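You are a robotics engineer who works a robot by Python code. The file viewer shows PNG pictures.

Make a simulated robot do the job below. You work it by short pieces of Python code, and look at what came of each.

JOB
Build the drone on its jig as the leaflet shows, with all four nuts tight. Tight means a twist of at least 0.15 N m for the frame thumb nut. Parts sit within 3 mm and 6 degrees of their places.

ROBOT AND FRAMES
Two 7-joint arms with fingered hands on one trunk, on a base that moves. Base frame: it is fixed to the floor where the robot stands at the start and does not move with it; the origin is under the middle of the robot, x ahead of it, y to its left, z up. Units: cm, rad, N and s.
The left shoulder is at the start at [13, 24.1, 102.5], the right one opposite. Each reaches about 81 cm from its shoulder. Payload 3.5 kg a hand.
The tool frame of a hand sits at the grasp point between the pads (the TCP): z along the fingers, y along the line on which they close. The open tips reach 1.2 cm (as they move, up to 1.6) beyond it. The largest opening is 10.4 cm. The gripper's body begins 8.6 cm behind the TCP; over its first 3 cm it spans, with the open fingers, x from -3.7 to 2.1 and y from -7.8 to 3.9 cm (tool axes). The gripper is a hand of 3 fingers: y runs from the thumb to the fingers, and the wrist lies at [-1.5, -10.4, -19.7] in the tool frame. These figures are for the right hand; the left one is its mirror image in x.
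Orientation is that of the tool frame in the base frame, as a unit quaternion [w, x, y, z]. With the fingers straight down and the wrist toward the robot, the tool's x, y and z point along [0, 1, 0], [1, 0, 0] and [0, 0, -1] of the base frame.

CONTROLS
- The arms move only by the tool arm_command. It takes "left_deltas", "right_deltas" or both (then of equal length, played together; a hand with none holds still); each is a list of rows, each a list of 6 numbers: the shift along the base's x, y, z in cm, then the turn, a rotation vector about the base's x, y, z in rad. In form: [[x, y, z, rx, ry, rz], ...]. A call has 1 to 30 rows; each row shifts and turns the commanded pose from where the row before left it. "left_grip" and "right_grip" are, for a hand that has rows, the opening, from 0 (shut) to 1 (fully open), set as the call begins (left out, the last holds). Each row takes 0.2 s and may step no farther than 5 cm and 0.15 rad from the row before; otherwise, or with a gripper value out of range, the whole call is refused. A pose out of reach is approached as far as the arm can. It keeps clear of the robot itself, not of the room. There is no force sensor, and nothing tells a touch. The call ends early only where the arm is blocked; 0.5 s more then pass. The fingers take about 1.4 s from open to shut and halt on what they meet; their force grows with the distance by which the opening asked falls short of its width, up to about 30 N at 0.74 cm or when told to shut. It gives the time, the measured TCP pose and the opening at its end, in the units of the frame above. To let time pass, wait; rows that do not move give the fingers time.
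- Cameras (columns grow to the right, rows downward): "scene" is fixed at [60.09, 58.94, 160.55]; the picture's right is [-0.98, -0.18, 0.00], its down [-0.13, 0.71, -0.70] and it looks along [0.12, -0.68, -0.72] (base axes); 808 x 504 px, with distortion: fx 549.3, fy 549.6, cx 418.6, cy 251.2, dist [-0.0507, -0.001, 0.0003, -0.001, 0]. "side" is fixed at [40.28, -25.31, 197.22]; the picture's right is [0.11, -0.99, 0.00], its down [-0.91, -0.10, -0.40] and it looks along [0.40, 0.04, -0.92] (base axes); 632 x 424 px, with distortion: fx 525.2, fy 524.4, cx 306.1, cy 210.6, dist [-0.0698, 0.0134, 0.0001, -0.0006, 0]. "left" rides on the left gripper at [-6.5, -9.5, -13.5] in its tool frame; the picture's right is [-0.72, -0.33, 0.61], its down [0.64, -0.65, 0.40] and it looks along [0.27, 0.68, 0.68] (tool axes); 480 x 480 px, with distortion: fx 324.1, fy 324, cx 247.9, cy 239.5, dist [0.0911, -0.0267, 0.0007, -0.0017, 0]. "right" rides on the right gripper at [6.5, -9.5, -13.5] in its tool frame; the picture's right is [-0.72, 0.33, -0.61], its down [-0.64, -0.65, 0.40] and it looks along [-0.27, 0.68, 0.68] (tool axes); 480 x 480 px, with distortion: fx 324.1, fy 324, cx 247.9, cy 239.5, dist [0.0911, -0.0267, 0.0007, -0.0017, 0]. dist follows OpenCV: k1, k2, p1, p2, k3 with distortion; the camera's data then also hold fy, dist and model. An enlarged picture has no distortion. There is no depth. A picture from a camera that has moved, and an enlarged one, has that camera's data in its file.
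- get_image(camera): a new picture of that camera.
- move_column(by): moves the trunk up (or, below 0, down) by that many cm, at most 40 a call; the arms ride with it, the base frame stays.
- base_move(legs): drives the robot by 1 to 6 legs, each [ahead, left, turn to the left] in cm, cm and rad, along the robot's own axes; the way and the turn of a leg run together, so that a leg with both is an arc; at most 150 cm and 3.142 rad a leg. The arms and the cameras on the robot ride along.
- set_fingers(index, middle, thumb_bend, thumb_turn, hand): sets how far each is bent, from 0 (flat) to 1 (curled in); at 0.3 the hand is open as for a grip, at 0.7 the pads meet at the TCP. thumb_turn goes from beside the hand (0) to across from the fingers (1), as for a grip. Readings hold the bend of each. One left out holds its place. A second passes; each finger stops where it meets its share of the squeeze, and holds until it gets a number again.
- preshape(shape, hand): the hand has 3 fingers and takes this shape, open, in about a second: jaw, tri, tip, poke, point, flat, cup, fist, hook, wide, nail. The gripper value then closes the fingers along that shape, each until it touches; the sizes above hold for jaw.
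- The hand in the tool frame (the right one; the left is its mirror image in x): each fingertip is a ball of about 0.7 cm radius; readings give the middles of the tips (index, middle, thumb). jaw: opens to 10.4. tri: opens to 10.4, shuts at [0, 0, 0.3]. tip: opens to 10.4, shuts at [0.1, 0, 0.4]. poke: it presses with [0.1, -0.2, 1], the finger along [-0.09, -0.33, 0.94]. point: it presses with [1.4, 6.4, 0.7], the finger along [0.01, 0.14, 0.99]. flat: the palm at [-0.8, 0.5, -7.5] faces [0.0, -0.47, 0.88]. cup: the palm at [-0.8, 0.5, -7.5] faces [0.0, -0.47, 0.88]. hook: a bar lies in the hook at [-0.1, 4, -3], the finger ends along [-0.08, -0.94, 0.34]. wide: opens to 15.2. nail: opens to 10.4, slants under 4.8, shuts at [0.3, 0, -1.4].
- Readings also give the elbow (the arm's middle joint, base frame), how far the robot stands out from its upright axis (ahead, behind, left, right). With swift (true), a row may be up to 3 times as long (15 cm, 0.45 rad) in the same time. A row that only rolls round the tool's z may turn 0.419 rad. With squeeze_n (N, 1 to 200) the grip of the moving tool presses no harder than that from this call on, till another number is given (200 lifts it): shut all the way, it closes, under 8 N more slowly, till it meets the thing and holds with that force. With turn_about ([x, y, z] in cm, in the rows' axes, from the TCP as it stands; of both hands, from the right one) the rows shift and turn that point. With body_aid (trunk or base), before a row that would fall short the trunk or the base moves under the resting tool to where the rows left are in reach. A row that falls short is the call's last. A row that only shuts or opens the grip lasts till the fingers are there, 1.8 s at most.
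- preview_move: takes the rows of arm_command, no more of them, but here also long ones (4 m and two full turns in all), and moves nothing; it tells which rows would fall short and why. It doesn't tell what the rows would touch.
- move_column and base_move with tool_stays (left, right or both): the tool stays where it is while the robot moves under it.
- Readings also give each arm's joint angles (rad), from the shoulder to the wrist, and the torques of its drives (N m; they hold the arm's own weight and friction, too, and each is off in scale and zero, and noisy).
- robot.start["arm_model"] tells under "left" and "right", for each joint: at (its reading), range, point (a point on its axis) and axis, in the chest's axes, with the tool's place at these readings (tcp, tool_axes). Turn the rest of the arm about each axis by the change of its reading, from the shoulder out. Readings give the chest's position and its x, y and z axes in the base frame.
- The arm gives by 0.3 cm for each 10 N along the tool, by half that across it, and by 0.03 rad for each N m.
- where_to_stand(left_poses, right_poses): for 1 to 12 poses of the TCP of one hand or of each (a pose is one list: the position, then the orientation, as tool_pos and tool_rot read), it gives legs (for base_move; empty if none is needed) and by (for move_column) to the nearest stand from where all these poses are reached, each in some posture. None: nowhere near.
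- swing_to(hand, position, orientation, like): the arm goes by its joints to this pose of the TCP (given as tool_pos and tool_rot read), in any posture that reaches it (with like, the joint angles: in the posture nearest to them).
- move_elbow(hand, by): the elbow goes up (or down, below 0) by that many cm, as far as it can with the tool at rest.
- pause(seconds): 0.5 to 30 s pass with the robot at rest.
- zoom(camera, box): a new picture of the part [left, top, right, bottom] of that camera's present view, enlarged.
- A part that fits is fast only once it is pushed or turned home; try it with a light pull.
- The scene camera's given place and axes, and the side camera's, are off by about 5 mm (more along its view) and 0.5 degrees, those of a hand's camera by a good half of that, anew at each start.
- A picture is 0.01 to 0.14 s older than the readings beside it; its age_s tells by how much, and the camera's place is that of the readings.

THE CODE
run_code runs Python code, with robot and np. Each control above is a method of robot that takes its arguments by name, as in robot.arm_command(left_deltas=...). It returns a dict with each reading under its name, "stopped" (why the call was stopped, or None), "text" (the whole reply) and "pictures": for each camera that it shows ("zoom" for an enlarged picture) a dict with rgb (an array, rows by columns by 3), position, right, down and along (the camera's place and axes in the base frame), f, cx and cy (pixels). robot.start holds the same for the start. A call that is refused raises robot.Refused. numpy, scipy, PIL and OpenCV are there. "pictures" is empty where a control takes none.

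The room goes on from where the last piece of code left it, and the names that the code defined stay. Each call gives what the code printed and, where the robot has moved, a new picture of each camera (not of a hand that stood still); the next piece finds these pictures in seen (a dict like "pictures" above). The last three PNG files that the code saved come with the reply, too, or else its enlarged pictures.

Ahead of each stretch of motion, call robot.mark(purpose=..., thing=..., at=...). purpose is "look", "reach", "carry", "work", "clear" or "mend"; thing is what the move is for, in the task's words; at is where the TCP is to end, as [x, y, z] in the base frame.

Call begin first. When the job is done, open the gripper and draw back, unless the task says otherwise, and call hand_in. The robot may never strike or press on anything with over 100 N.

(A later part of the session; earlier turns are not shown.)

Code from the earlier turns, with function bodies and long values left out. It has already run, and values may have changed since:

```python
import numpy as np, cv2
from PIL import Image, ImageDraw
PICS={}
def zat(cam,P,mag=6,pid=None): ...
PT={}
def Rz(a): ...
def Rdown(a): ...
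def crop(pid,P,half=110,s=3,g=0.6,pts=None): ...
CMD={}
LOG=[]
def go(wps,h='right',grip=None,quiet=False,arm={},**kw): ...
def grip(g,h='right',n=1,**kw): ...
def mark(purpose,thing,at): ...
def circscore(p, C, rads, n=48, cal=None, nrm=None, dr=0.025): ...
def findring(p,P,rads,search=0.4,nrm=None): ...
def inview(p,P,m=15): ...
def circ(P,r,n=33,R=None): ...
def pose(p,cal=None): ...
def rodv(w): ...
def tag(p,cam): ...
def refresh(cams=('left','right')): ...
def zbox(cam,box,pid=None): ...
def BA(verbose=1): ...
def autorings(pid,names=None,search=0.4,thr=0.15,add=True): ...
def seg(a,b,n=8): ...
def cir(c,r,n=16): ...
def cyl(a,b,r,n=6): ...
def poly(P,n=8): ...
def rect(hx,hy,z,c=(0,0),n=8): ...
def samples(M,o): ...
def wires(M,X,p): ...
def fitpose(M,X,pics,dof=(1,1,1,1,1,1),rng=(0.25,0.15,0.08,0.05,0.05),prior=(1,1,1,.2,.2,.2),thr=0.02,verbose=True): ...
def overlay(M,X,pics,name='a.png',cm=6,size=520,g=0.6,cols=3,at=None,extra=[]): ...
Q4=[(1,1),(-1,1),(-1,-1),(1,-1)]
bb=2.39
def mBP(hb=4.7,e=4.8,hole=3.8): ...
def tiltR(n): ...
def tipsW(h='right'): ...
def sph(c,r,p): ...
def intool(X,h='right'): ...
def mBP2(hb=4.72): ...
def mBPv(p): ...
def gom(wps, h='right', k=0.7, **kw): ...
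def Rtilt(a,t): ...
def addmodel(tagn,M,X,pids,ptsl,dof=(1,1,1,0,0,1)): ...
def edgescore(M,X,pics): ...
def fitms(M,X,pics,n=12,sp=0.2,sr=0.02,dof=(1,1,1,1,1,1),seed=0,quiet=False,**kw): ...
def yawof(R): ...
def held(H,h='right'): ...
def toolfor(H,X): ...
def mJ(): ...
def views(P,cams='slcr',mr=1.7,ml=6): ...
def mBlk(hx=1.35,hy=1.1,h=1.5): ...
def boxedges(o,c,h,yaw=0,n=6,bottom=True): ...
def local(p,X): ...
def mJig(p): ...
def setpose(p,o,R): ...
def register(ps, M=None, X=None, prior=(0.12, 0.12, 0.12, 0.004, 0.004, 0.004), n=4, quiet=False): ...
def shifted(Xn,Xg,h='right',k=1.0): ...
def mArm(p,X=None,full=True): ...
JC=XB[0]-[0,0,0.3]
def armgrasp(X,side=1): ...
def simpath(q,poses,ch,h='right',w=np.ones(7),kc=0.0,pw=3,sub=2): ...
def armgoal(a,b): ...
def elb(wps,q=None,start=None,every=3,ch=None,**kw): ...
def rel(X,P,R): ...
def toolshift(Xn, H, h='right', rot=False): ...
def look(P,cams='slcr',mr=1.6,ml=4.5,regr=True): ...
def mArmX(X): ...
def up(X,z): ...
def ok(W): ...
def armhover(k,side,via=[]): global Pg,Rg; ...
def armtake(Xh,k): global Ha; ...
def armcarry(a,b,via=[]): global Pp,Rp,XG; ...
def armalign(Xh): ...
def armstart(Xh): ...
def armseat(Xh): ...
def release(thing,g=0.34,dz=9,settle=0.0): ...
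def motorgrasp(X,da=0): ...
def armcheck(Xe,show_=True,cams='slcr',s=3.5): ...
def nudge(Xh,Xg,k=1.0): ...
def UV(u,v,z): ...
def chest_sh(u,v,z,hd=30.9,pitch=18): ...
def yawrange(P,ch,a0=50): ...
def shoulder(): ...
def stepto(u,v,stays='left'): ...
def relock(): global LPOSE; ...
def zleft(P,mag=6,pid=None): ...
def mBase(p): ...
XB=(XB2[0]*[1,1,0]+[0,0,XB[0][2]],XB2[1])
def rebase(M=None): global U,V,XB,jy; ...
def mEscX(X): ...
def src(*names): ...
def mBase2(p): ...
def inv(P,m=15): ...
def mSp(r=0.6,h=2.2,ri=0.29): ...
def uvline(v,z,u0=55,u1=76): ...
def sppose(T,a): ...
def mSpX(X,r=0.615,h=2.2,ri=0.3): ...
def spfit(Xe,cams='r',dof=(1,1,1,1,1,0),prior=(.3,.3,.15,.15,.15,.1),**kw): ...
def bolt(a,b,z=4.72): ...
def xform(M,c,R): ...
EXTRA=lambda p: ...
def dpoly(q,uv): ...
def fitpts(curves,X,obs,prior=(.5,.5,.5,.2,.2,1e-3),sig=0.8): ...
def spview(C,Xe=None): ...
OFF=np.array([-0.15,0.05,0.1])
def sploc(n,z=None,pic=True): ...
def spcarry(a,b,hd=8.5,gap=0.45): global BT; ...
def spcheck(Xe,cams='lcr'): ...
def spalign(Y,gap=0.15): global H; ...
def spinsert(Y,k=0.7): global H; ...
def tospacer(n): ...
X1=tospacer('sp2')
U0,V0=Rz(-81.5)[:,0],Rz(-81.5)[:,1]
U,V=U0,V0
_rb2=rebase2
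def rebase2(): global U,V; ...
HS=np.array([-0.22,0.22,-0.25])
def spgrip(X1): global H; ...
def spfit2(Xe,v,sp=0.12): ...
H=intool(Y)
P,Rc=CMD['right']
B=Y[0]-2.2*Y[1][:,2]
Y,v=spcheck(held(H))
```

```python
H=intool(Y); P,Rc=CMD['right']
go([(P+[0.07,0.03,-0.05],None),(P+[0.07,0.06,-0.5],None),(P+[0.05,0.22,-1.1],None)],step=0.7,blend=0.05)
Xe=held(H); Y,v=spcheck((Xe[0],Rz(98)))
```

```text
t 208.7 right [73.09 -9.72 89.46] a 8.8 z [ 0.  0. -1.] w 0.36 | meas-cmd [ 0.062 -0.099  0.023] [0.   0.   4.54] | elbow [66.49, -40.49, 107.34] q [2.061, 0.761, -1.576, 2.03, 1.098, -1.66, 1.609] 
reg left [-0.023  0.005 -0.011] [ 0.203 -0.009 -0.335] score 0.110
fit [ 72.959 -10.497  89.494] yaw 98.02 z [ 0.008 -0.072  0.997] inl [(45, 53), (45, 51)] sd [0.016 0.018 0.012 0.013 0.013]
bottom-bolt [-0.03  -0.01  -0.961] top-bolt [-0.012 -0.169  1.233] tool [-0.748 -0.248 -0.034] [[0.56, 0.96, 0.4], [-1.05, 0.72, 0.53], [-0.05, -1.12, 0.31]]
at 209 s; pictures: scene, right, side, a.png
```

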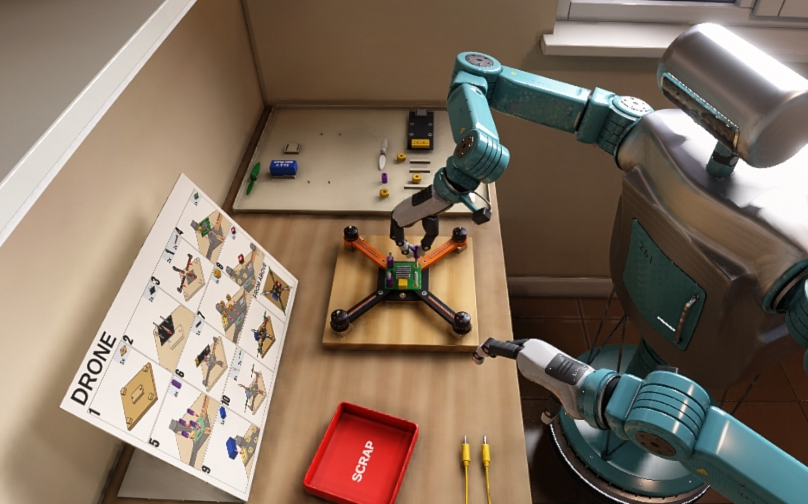

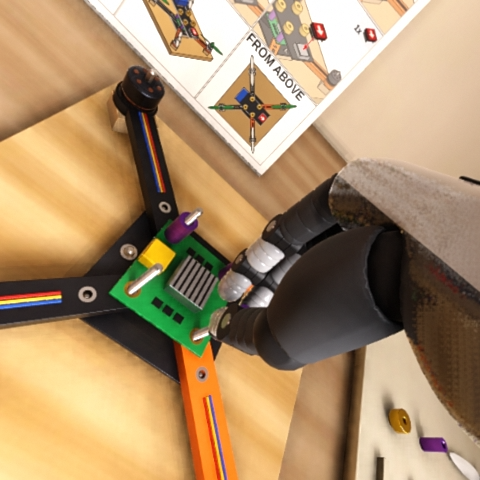

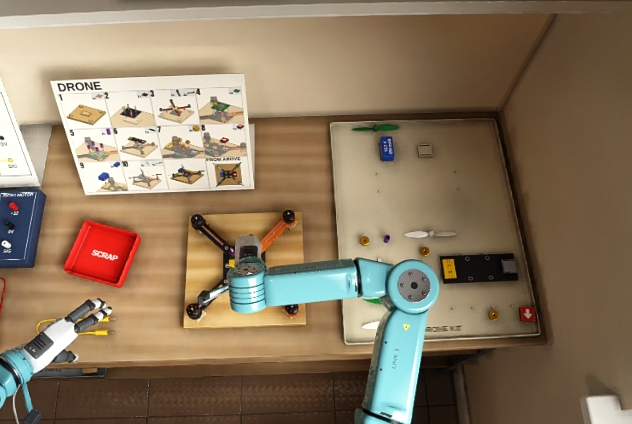

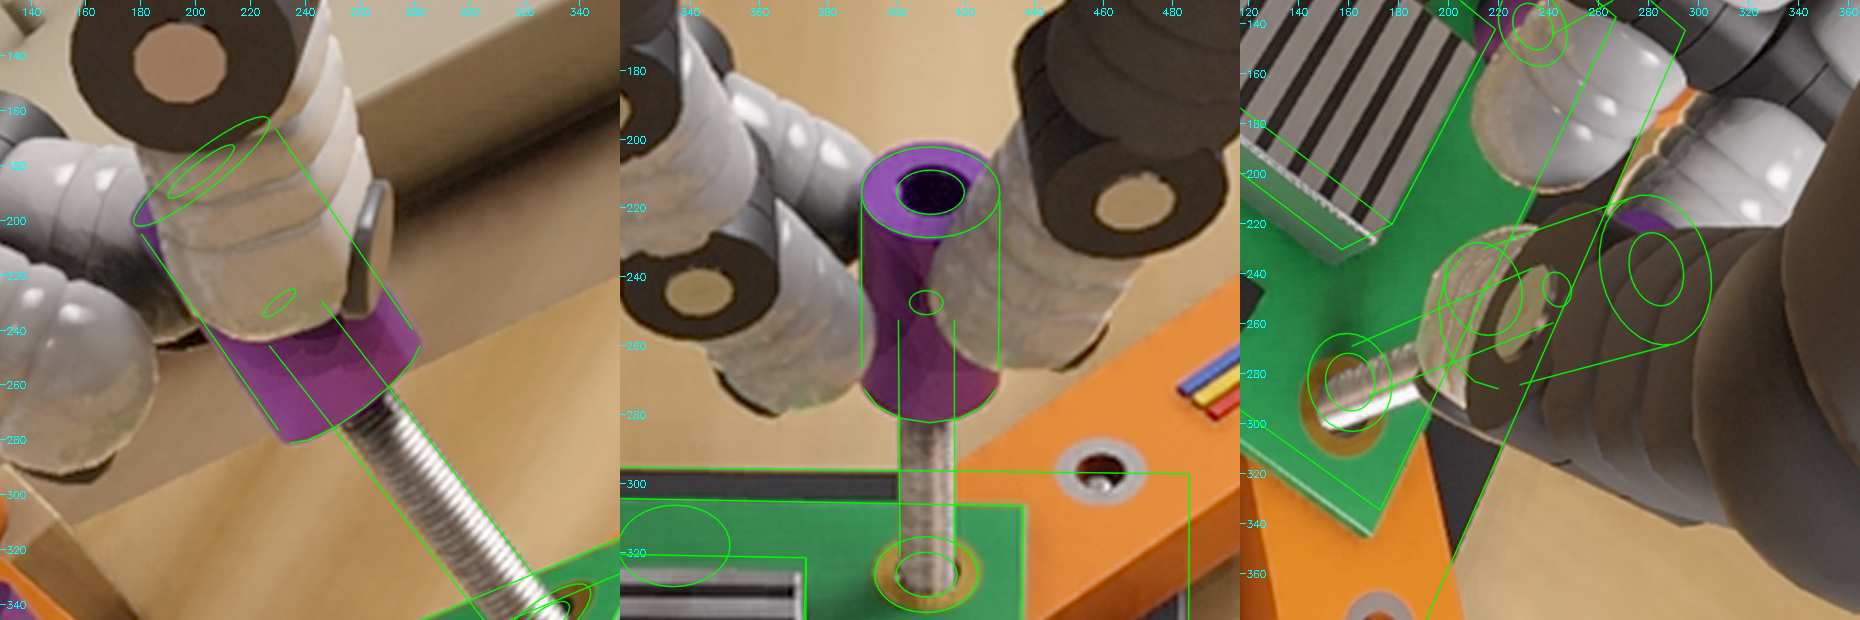

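```python
P,Rc=CMD['right']; go([(P+[-0.02,0.06,-2.4],None)],step=1.5)
HS=np.array([-0.03,0.15,-0.28])
X1=tospacer('sp3')
vs=views(JC+[0,0,2],'lc'); overlay(mBase,XB,vs,name='b.png',cm=6,size=600,at=JC+[0,0,2])
```

```text
t 209.9 right [72.95 -9.68 86.97] a 8.8 z [ 0.  0. -1.] w 0.36 | meas-cmd [-0.058 -0.119 -0.067] [0.   0.   4.54] | elbow [66.73, -40.5, 106.11] q [2.012, 0.766, -1.6, 2.044, 1.04, -1.635, 1.635] 
t 211.1 right [72.93 -9.69 86.97] a 8.8 z [ 0.  0. -1.] w 2.3 | meas-cmd [-0.078 -0.129 -0.067] [0.   0.   4.54] | elbow [66.73, -40.5, 106.11] q [2.012, 0.766, -1.6, 2.046, 1.042, -1.635, 1.637] 
  tips [[0.55, 1.92, 0.39], [-1.16, 1.91, 0.43], [-0.05, -1.89, 0.34]] [0.61, 0.61, 0.61, 1.0]
12 rows: every row is in reach
elbow min z 103 max u 69 end [ 54. -61. 103.] min margins [0.94 0.97 1.01 0.41 1.71 0.29 1.39] q end [ 1.55  1.59 -1.21  1.88  1.15 -1.1   0.78]
t 213.9 right [ 85.49 -39.44  84.22] a 8.8 z [-0.002  0.001 -1.   ] w 2.35 | meas-cmd [ 0.043  0.114 -0.007] [1.306 1.515 4.54 ] | elbow [54.3, -61.06, 102.97] q [1.925, 1.592, -1.569, 1.88, 1.155, -1.117, 0.763] 
fit [74.951 -7.594 83.541] yaw -80.92 z [0. 0. 1.] inl [(261, 334), (247, 286)] sd [0.004 0.004 0.001]
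reg left [-0.001 -0.218 -0.042] [-9.648 -5.697 -5.609] score 0.121
fit [ 85.587 -39.65   82.607] yaw 0.00 z [0. 0. 1.] inl [(43, 59)] sd [0.01  0.008]
in tool [-0.225  0.066  1.613] off [-0.163 -0.039  0.1  ]
at 214 s; pictures: scene, right, side, a.png, b.png
```

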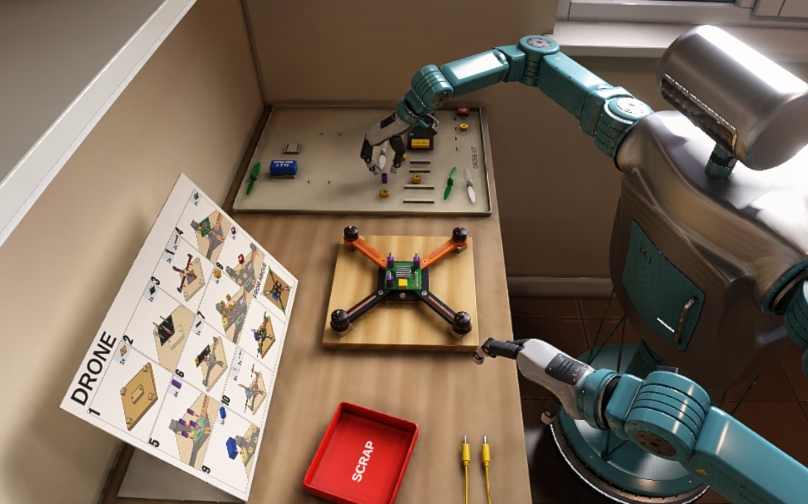

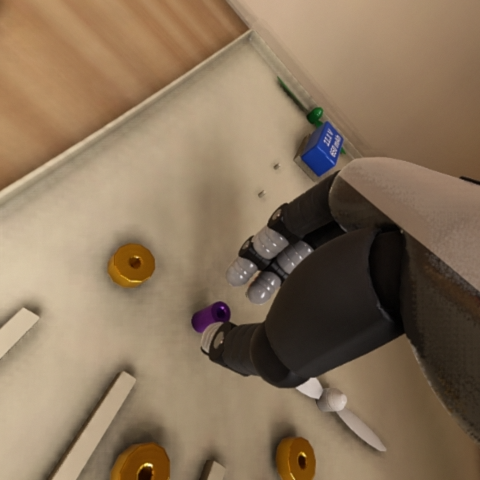

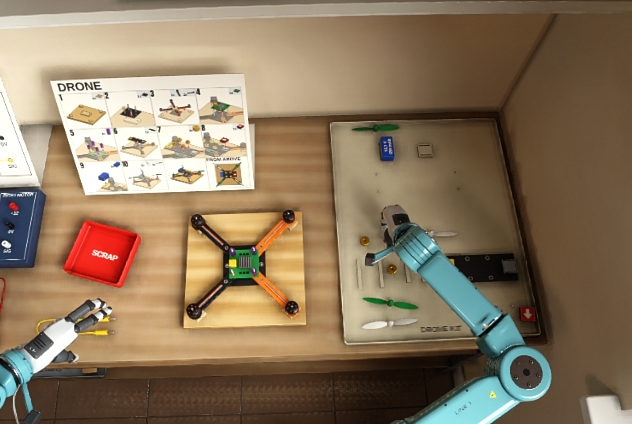

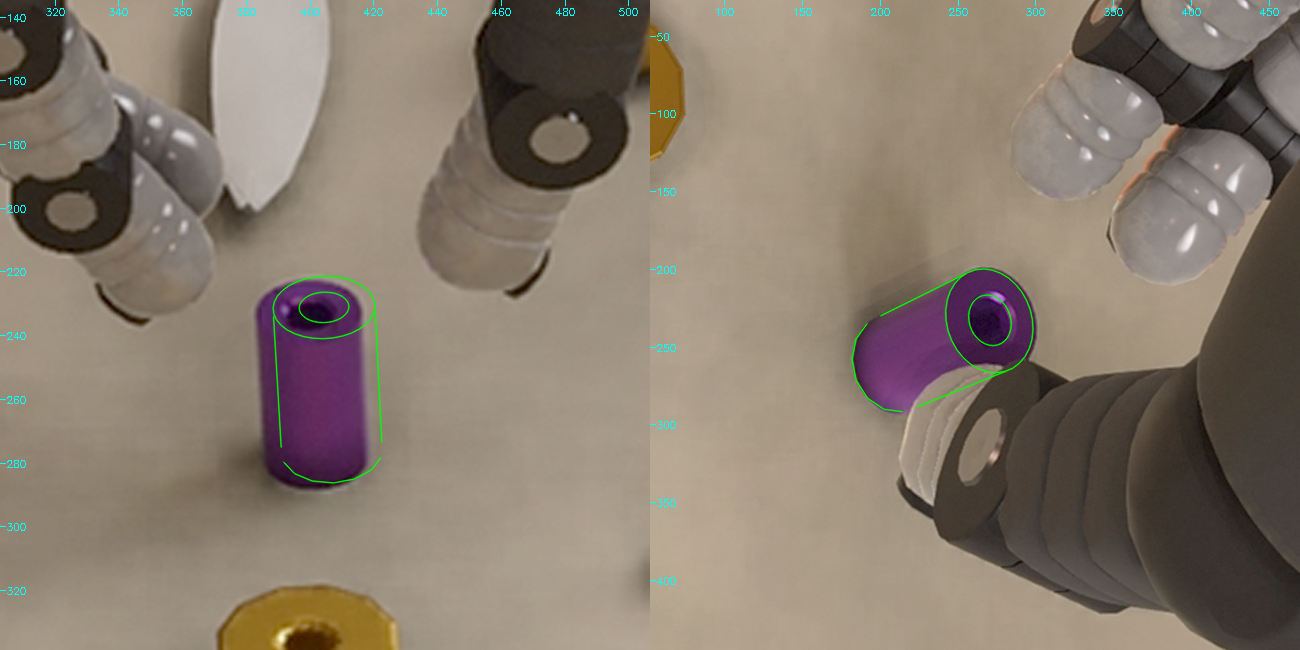

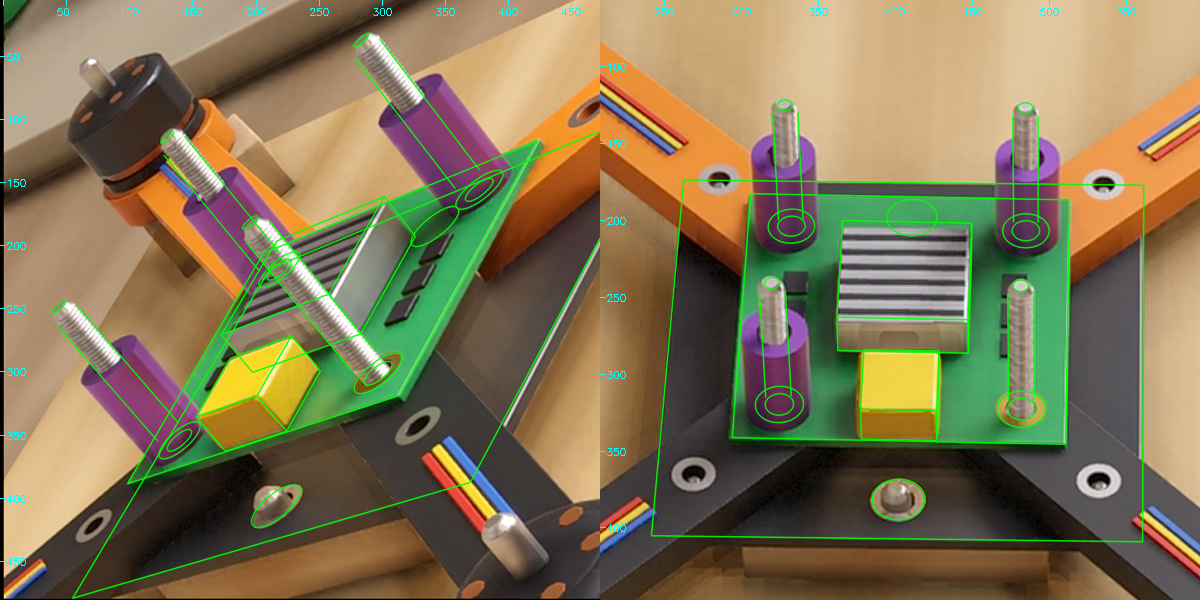

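```python
Pg,Rg=toolshift(X1,HS); go([(Pg,None)],step=2); r=grip(0.055,squeeze_n=5)
H=(np.array([-0.15,0.15,-0.25]),Rdown(-90))
refresh(); Xe=held(H); vs=views(Xe[0]-[0,0,1],'cr',mr=3); overlay(mSpX(Xe),Xe,vs,name='b.png',cm=3.5,size=600,at=Xe[0]-[0,0,0.5])
```

```text
t 214.9 right [ 85.3  -39.81  82.22] a 8.8 z [ 0.  0. -1.] w 2.35 | meas-cmd [-0.091 -0.053 -0.114] [0.   0.   4.54] | elbow [54.33, -61.22, 102.47] q [1.883, 1.602, -1.595, 1.885, 1.124, -1.058, 0.785] 
t 216.1 right [ 85.3  -39.82  82.24] a 8.8 z [ 0.  0. -1.] w 1.07 | meas-cmd [-0.091 -0.063 -0.094] [0.   0.   4.54] | elbow [54.33, -61.22, 102.47] q [1.885, 1.602, -1.595, 1.885, 1.124, -1.058, 0.785] 
  tips [[0.62, 1.2, 0.44], [-1.05, 0.98, 0.28], [-0.01, -1.05, 0.23]] [0.67, 0.68, 0.66, 1.0]
at 216 s; pictures: scene, right, side, b.png
```

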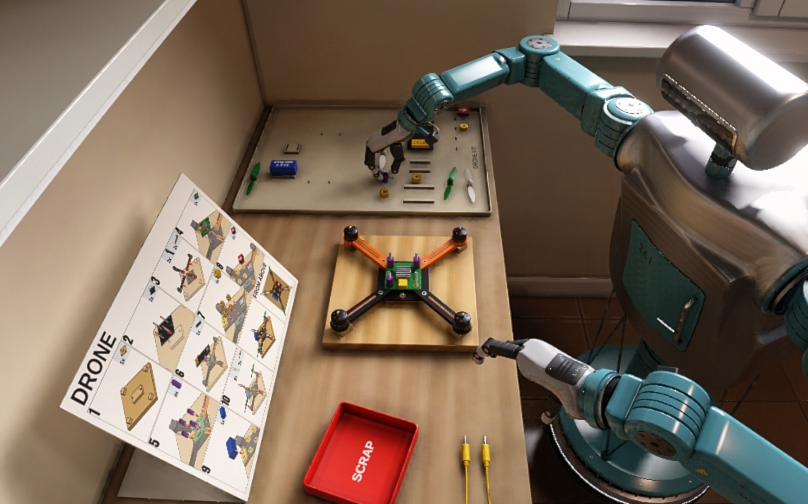

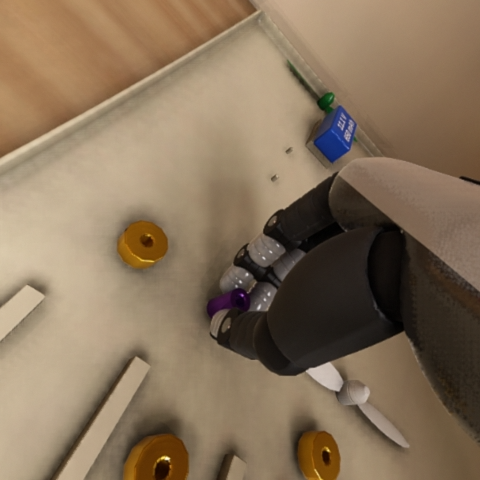

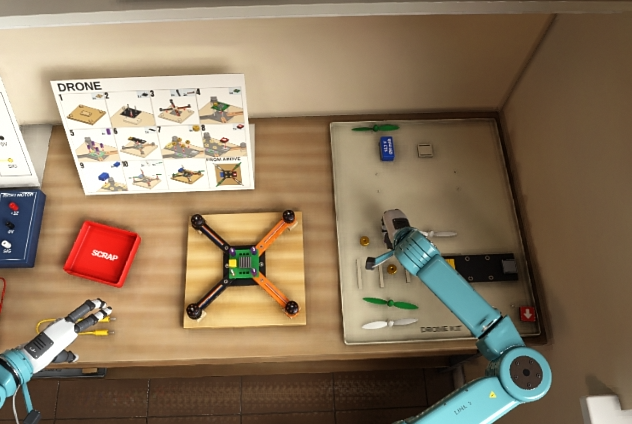

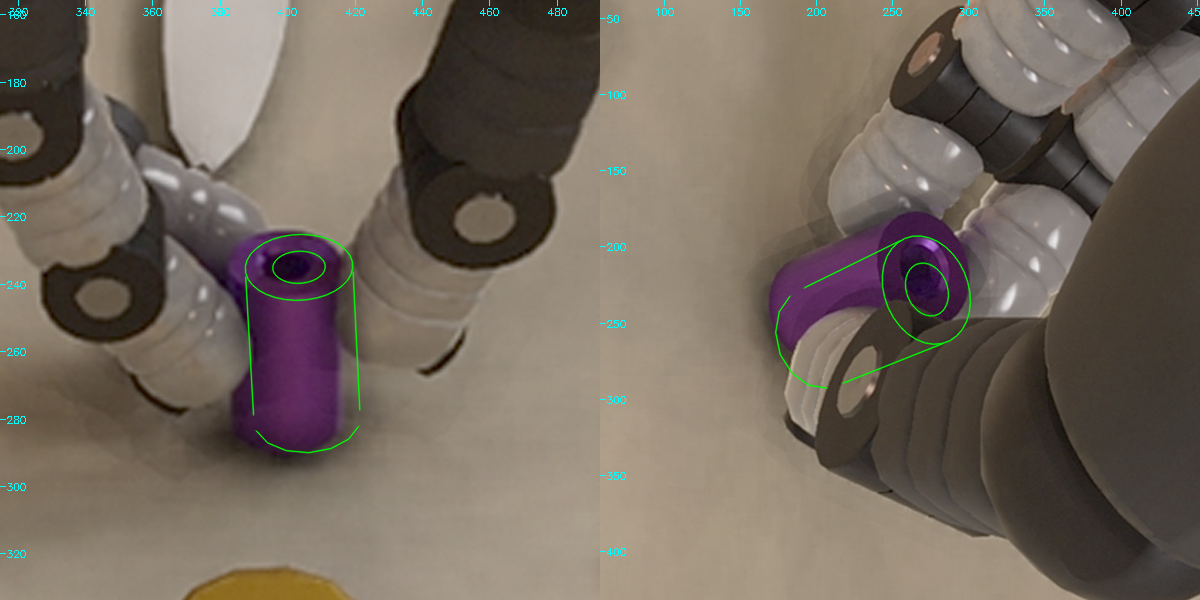

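```python
H=(np.array([0.08,0.25,-0.28]),Rdown(-90))
spcarry(-1,-1); Y,v=spcheck(up(held(H),-0.1))
```

```text
13 rows: every row is in reach
elbow min z 101 max u 69 end [ 67. -34. 101.] min margins [1.11 0.96 1.03 0.42 1.69 0.06 1.51] q end [ 1.78  0.56 -1.18  1.92  0.91 -1.94  1.49]
t 219.3 right [71.66 -5.67 90.89] a 8.8 z [ 0.  0. -1.] w 1.0 | meas-cmd [-0.168  0.007  0.159] [0.   0.   4.54] | elbow [67.13, -35.97, 107.97] q [2.063, 0.618, -1.548, 1.936, 1.115, -1.709, 1.641] 
reg left [-0.02   0.002  0.033] [-8.784 -3.008  0.662] score 0.106
fit [71.825 -5.613 91.034] yaw 98.82 z [ 0.007 -0.011  1.   ] inl [(38, 48), (47, 60)] sd [0.014 0.017 0.011 0.012 0.012]
bottom-bolt [-0.404  0.023  0.573] top-bolt [-0.389 -0.002  2.773] tool [ 0.031  0.172 -0.144] [[0.51, 1.12, 0.4], [-1.05, 0.98, 0.28], [0.06, -1.17, 0.23]]
at 219 s; pictures: scene, right, side, a.png
```

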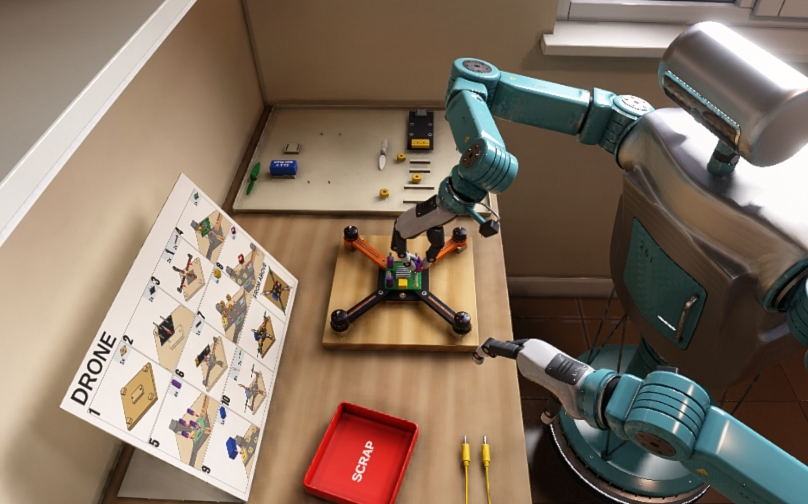

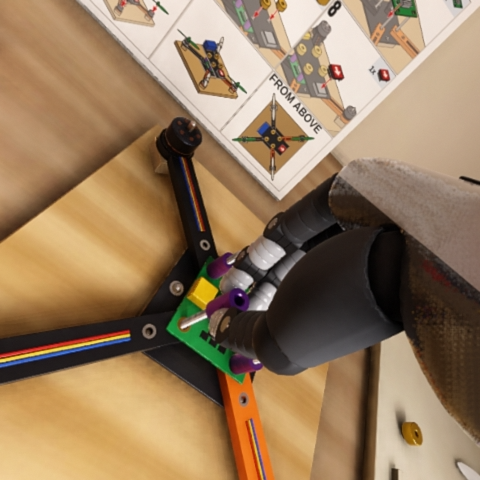

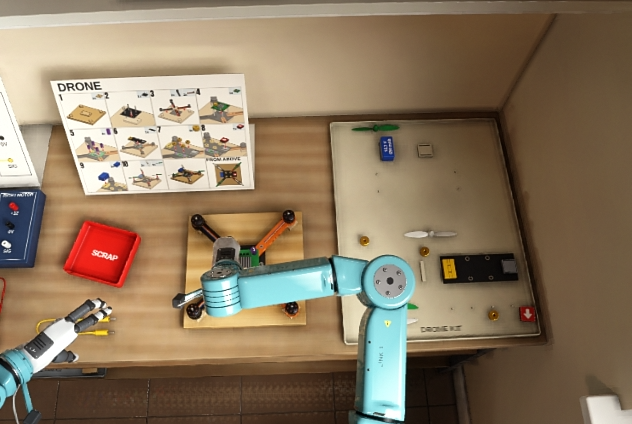

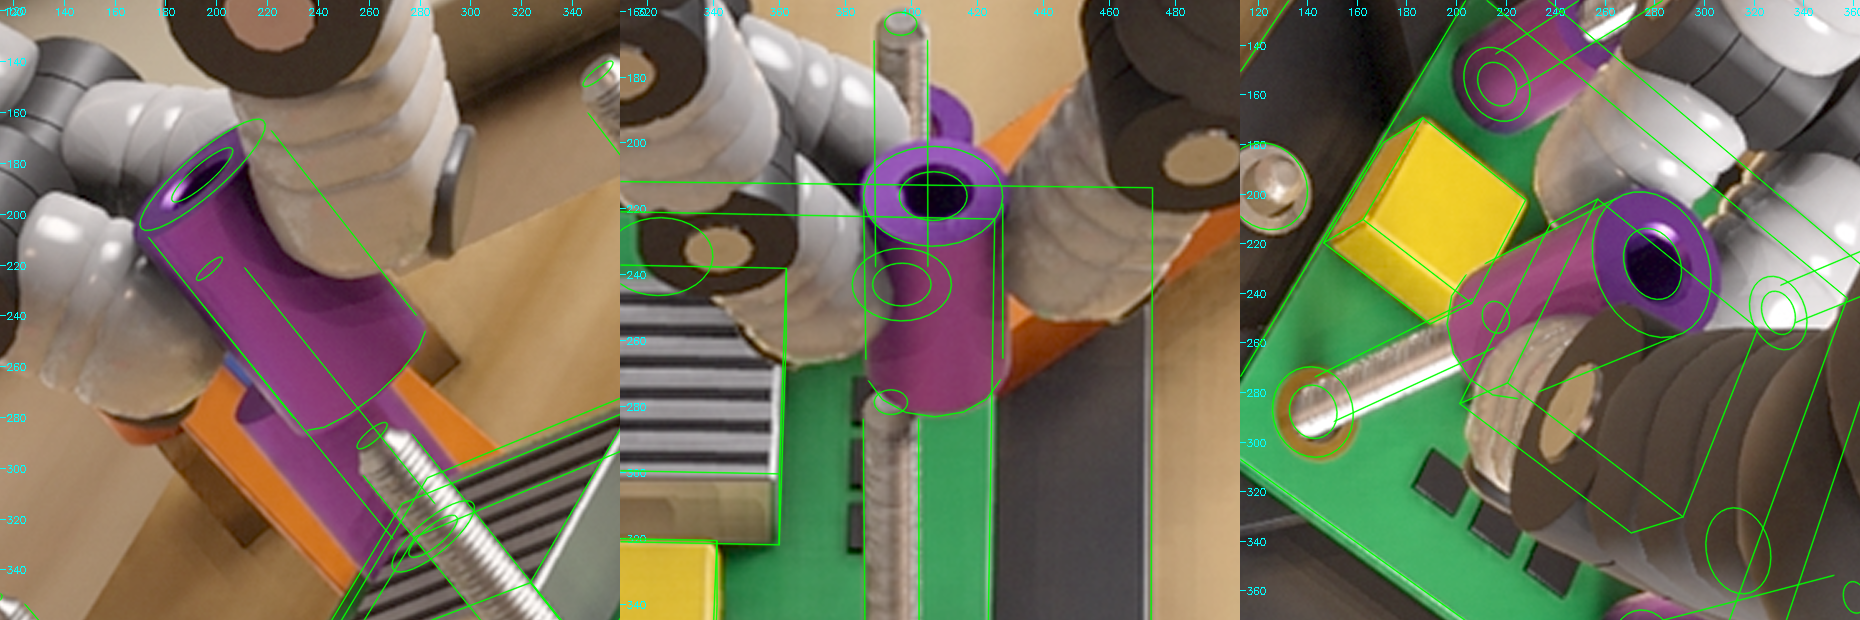

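```python
spalign(Y); Y,v=spcheck(held(H)); B=Y[0]-2.2*Y[1][:,2]
if np.linalg.norm((B-BT)[:2])<0.14: print(spinsert(Y))
```

```text
t 220.1 right [72.09 -5.88 90.45] a 8.8 z [ 0.  0. -1.] w 1.0 | meas-cmd [-0.142 -0.179  0.142] [0.   0.   4.54] | elbow [66.91, -36.3, 107.46] q [2.068, 0.625, -1.541, 1.932, 1.115, -1.709, 1.628] 
reg left [-0.012 -0.039  0.079] [-5.817 -6.896 -2.61 ] score 0.101
fit [72.242 -5.703 90.727] yaw 98.81 z [-0.    -0.013  1.   ] inl [(40, 47), (52, 59)] sd [0.014 0.016 0.011 0.012 0.011]
bottom-bolt [ 0.029 -0.065  0.267] top-bolt [ 0.028 -0.092  2.467] tool [ 0.151  0.177 -0.277] [[0.51, 1.12, 0.4], [-1.05, 0.98, 0.28], [0.06, -1.17, 0.23]]
t 221.4 right [72.16 -5.72 89.38] a 8.8 z [ 0.  0. -1.] w 1.0 | meas-cmd [-0.052 -0.065  0.039] [0.   0.   4.54] | elbow [67.15, -36.1, 106.96] q [2.047, 0.623, -1.552, 1.932, 1.093, -1.696, 1.635] 
reg left [ 0.045 -0.106 -0.002] [-6.993 -9.056  7.106] score 0.109
fit [72.431 -5.544 89.633] yaw 98.94 z [0.053 0.048 0.997] inl [(41, 57), (50, 63)] sd [0.014 0.016 0.011 0.011 0.01 ]
bottom-bolt [ 0.101 -0.039 -0.823] top-bolt [0.217 0.067 1.372] tool [ 0.133  0.294 -0.253] [[0.51, 1.12, 0.4], [-1.05, 0.98, 0.28], [0.06, -1.17, 0.23]]
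t 222.5 right [72.16 -5.72 86.84] a 8.8 z [ 0.  0. -1.] w 0.95 | meas-cmd [-0.052 -0.065  0.065] [0.   0.   4.54] | elbow [67.11, -36.34, 105.45] q [1.997, 0.63, -1.576, 1.955, 1.037, -1.672, 1.667] 
reg left [-0.058 -0.023  0.019] [-1.658  0.011  2.348] score 0.093
fit [72.261 -5.644 87.073] yaw 98.81 z [-0.01  -0.009  1.   ] inl [(48, 55), (52, 63)] sd [0.014 0.016 0.011 0.011 0.01 ]
bottom-bolt [ 0.068 -0.013 -3.388] top-bolt [ 0.047 -0.033 -1.188] tool [ 0.06   0.111 -0.233] [[0.62, 0.99, 0.36], [-1.13, 0.98, 0.32], [-0.01, -1.2, 0.17]]
True
at 223 s; pictures: scene, right, side, a.png
```

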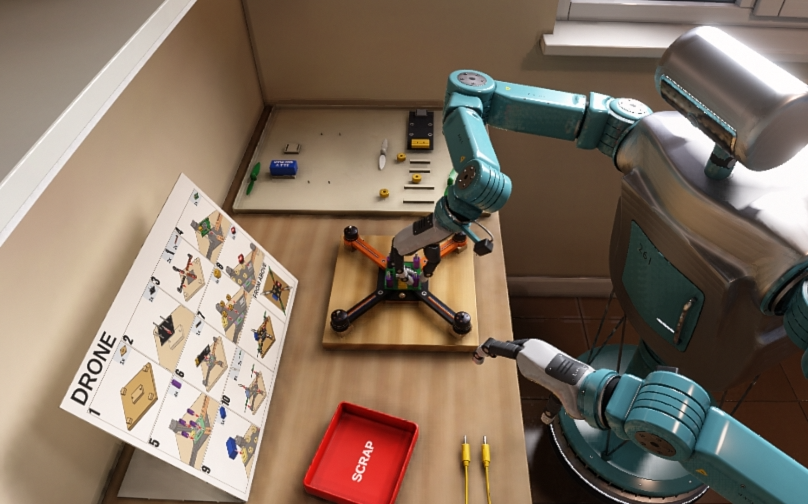

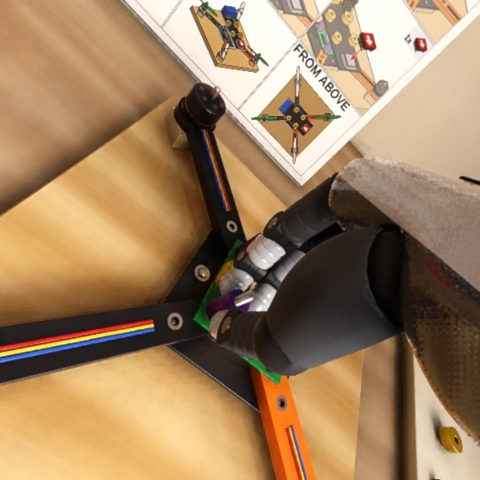

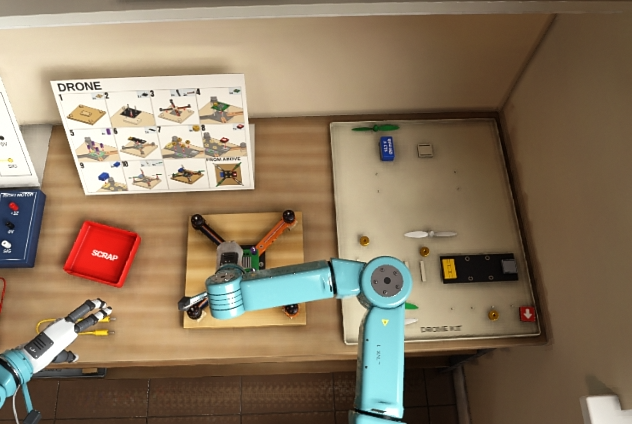

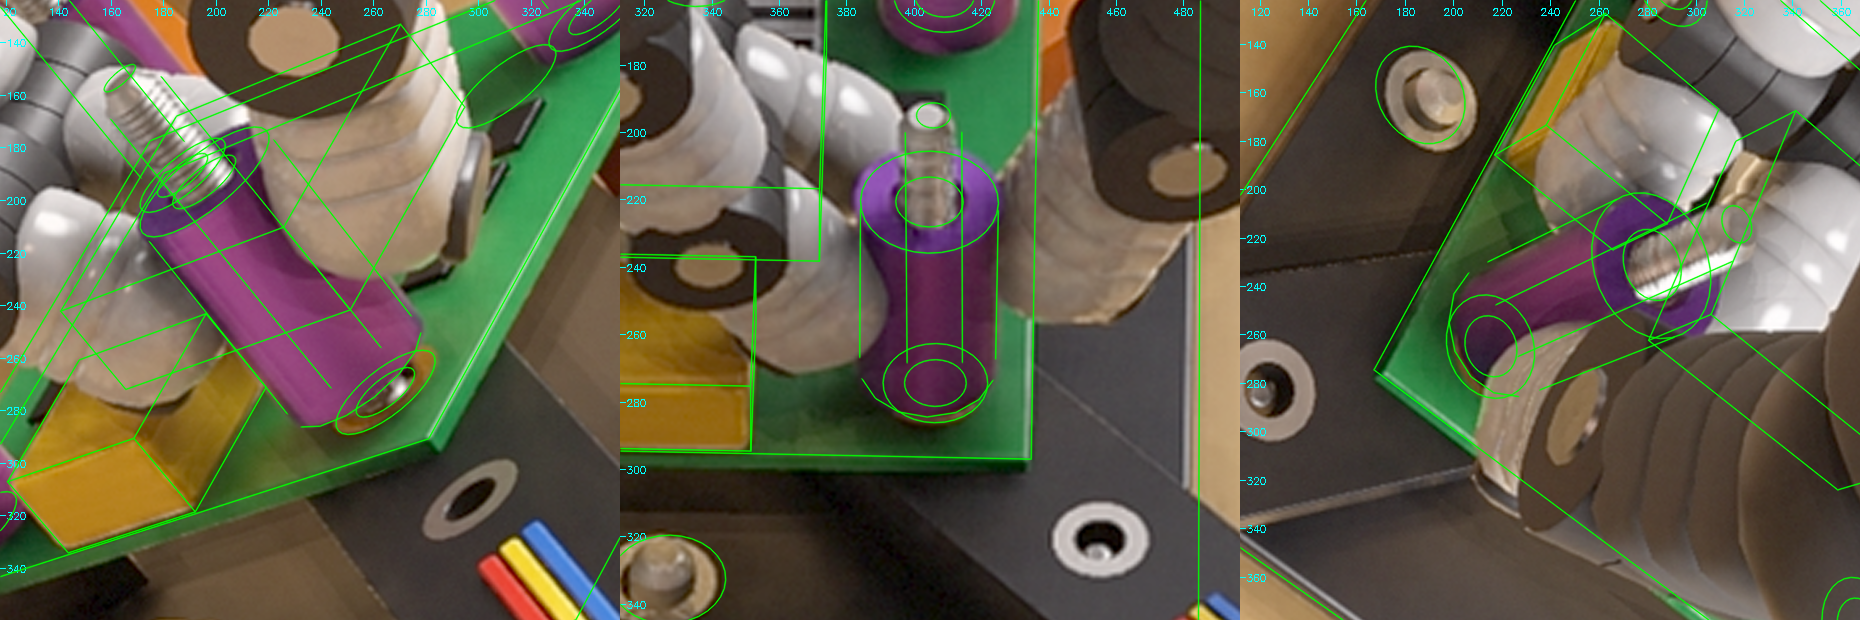

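```python
TPc=np.array([80.9,-61.3,81.42])
ps=zat('side',TPc,5,'S_tp2'); pc=zat('scene',TPc,6,'C_tp2')
ims=[crop(ps,TPc,260,2.8,0.5),crop(PICS['C_tp'],TPc,180,4,0.5)]
Image.fromarray(ims[0][330:1130]).save('a.png'); Image.fromarray(ims[1][:,300:1140]).save('b.png')
for n in PT:
    if n[0]=='t': print(n,PT[n],((PT[n]-TPc)@U).round(2),((PT[n]-TPc)@V).round(2))
```

```text
tpFL [ 82.931 -58.666  81.427] -2.3 2.4
tpFR [ 83.654 -63.41   81.426] 2.49 2.41
tpNL [ 78.18  -59.385  81.428] -2.3 -2.41
tpNR [ 78.9   -64.128  81.428] 2.5 -2.4
tcFL [ 82.654 -52.138  81.704] -8.8 3.09
tcNL [ 76.176 -53.044  81.862] -8.86 -3.45
tcFR [ 85.29  -69.539  81.713] 8.8 3.12
tcNR [ 78.786 -70.369  81.844] 8.66 -3.43
tyFL [ 81.488 -52.346  83.078] -8.77 1.9
tyNL [ 77.148 -52.927  83.165] -8.84 -2.47
tyFR [ 82.042 -55.281  82.483] -5.78 2.02
tyNR [ 77.664 -55.761  82.673] -5.96 -2.38
tsFL [ 83.03  -66.476  82.835] 5.43 1.34
tsNL [ 79.903 -66.859  82.904] 5.35 -1.81
tsFR [ 83.533 -69.623  82.52 ] 8.62 1.37
tsNR [ 80.451 -69.931  82.637] 8.47 -1.72
at 223 s; pictures: a.png, b.png
```

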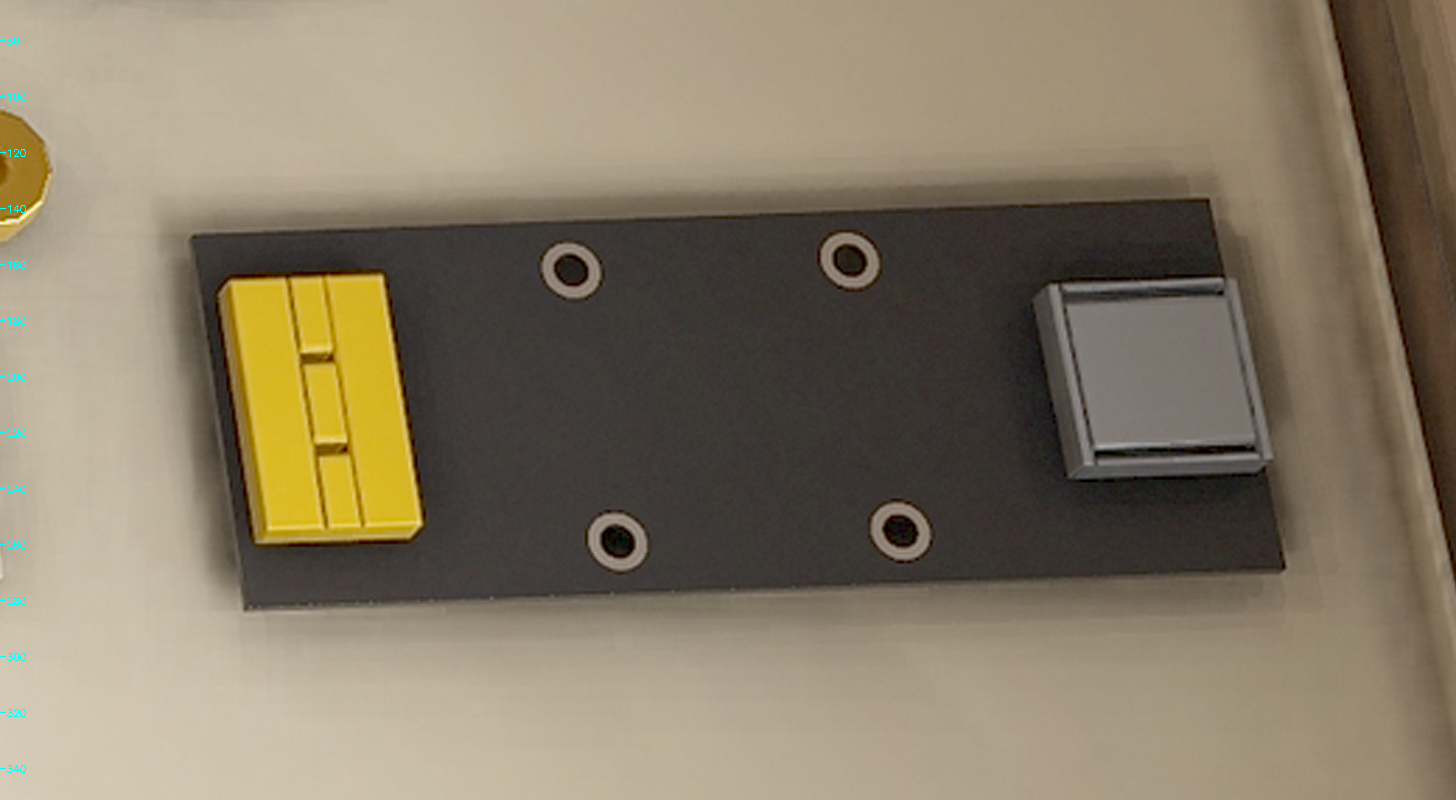

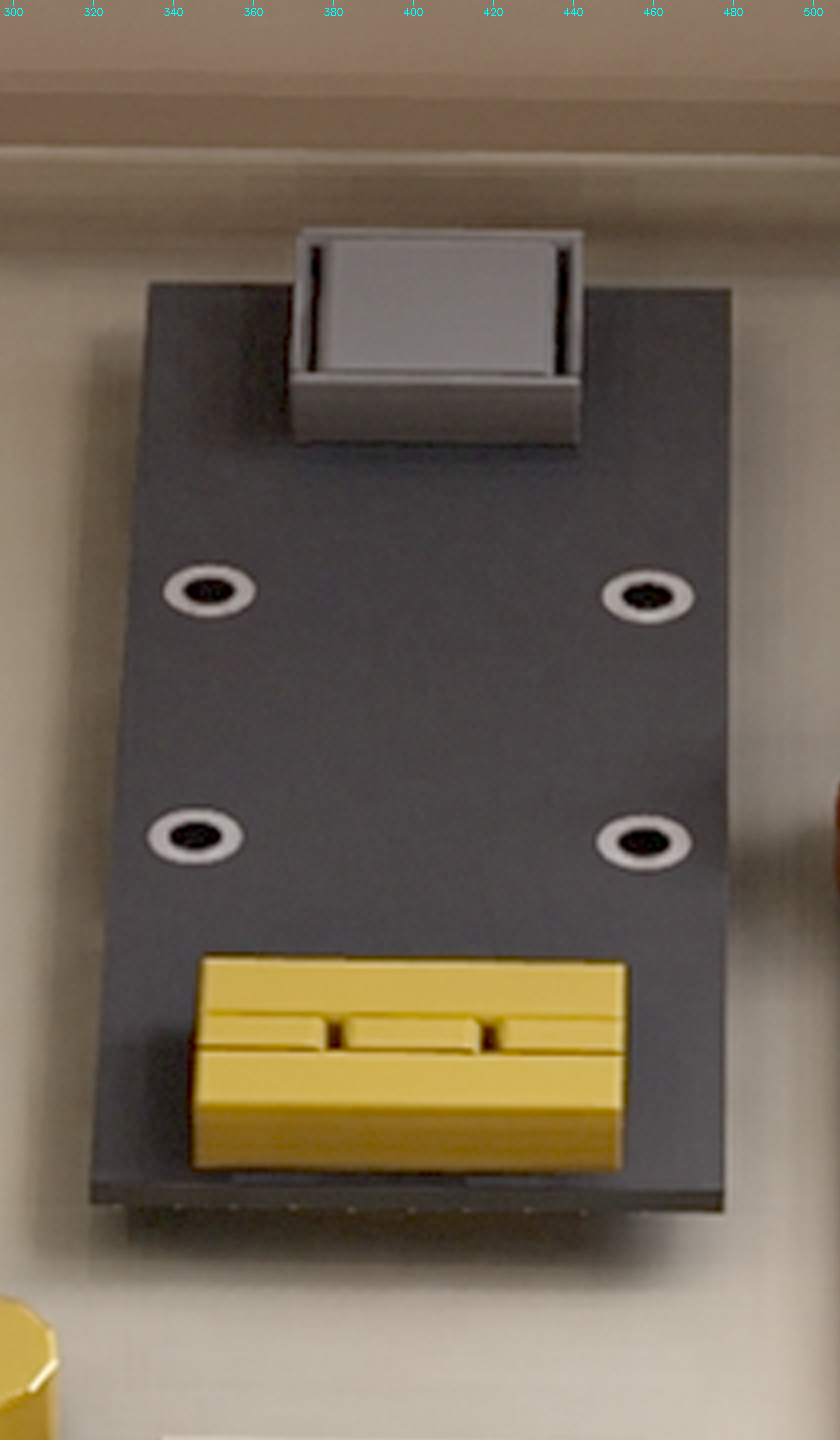

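```python
def mTP0(p):
    M=rect(8.8,3.3,0,n=16)
    for a,b in Q4: M+=[cir((a*bb,b*bb,0),0.29,10),cir((a*bb,b*bb,0),0.49,16)]
    return M
vs=[ps,PICS['C_tp'],PICS['S_tp']]
XT=fitms(mTP0,(TPc+[0.02,-0.1,0],Rz(-81.4)),vs,n=8,sp=0.1,sr=0.004)
def fitbox(X,vs,c,h,n=10):
    # fits centre (x,y), half sizes and height of a box standing on z=0 of X
    best=np.r_[c[:2],h].astype(float)
    def M(x): return lambda p:boxedges(local(p,X),(x[0],x[1],x[4]),x[2:],0,10)
    for p in vs:
        if '_f' not in p: p['_f']=cv2.GaussianBlur((p['rgb']/255.)**0.6,(0,0),0.7).astype(np.float32)
    sb=edgescore(M(best),X,vs); rg=np.random.default_rng(0)
    for s in (0.1,0.05,0.02,0.01):
        for i in range(250):
            x=best+rg.normal(size=5)*s*(rg.random(5)<0.5); sc=edgescore(M(x),X,vs)
            if sc>sb: best,sb=x,sc
    print(best.round(2),round(sb,3)); return best
YB=fitbox(XT,vs,(-7.05,0),(1.4,2.2,0.5)); GB=fitbox(XT,vs,(7.05,0),(1.55,1.55,0.55))
def mTPX(X):
    def f(p):
        o=local(p,X); return mTP0(p)+boxedges(o,(YB[0],YB[1],YB[4]),YB[2:],0,6)+boxedges(o,(GB[0],GB[1],GB[4]),GB[2:],0,5)
    return f
overlay(mTPX(XT),XT,vs[:2],cm=10,size=800,g=0.5)
```

```text
fit [ 80.912 -61.392  81.432] yaw -81.32 z [-0.003 -0.001  1.   ] inl [(166, 168), (153, 153), (167, 167)] sd [0.006 0.007 0.011 0.002 0.003 0.001]
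[-7.18  0.01  1.29  2.23  0.38] 0.2
[ 7.02 -0.02  1.6   1.61  0.4 ] 0.178
at 223 s; pictures: a.png
```

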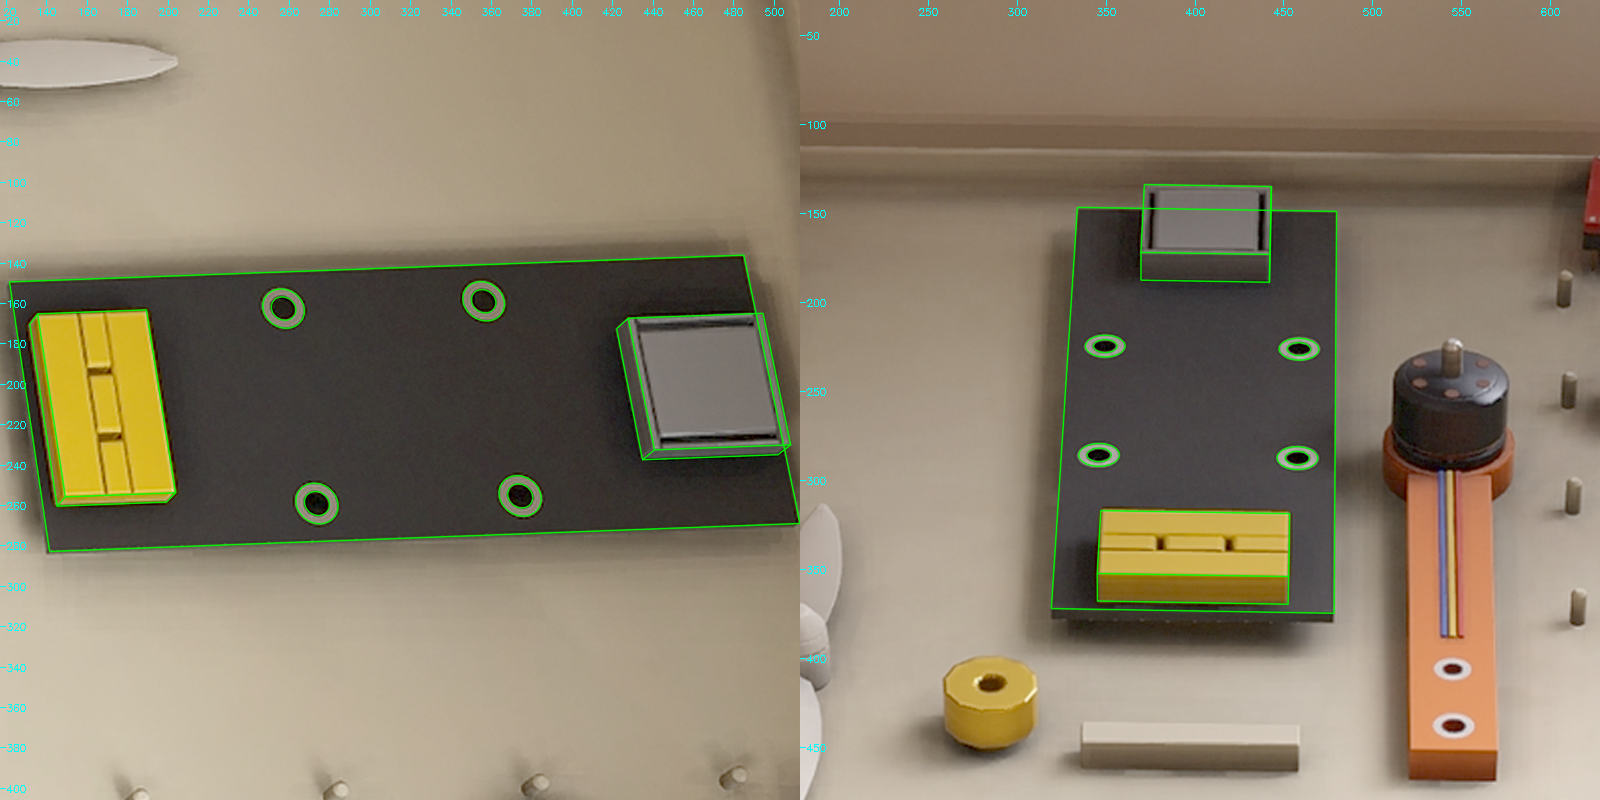

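```python
D=[(l['right_width'],np.array(l['right_fingertips'])) for l in LOG if 'right_fingertips' in l and 'right_width' in l]
for lo,hi in [(0,1),(1,2),(2,3),(3,4),(4,5),(5,7),(7,9),(9,11)]:
    s=[t for w,t in D if lo<=w<hi and t[1,2]>-1]
    if s: print(lo,hi,len(s),np.mean(s,0).round(2).tolist())
HT=np.array([-0.12,-0.03,0.13])
Rg=Rdown(yawof(XT[1])+90); Pg=XT[0]+OFF-Rg@HT; print(Pg)
P,Rc=CMD['right']; d=(Pg-P)*[1,1,0]; d/=np.linalg.norm(d)
W=[(P+[0,0,4.8],None),(P+12*d+[0,0,4.8],Rg),(Pg-3*d+[0,0,5.5],Rg),(Pg+[0,0,2.2],Rg)]
ok(W+[(Pg,Rg)])
```

```text
0 1 18 [[0.58, 0.76, 0.32], [-1.1, 0.85, 0.41], [0.02, -0.99, 0.26]]
1 2 32 [[0.59, 1.37, 0.39], [-1.12, 1.44, 0.37], [0.01, -1.69, 0.29]]
2 3 22 [[0.61, 1.8, 0.4], [-1.12, 1.87, 0.37], [-0.0, -1.89, 0.29]]
3 4 11 [[0.58, 2.46, 0.41], [-1.13, 2.47, 0.36], [-0.01, -2.55, 0.31]]
4 5 15 [[0.6, 3.05, 0.41], [-1.12, 3.07, 0.38], [0.01, -3.07, 0.3]]
5 7 6 [[0.62, 3.23, 0.35], [-1.11, 2.9, 0.36], [-0.02, -3.92, 0.33]]
7 9 7 [[0.61, 5.1, 0.44], [-1.08, 5.1, 0.38], [-0.04, -5.12, 0.38]]
9 11 10 [[0.59, 5.73, 0.37], [-1.07, 5.77, 0.44], [0.03, -5.84, 0.2]]
[ 80.774 -61.219  81.662]
19 rows: every row is in reach
elbow min z 103 max u 71 end [ 43. -66. 107.] min margins [0.95 0.53 1.03 0.25 1.15 0.23 1.36] q end [ 1.52  2.02 -1.44  1.64  1.72 -0.72 -0.  ]
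at 223 s; pictures: scene, side
```

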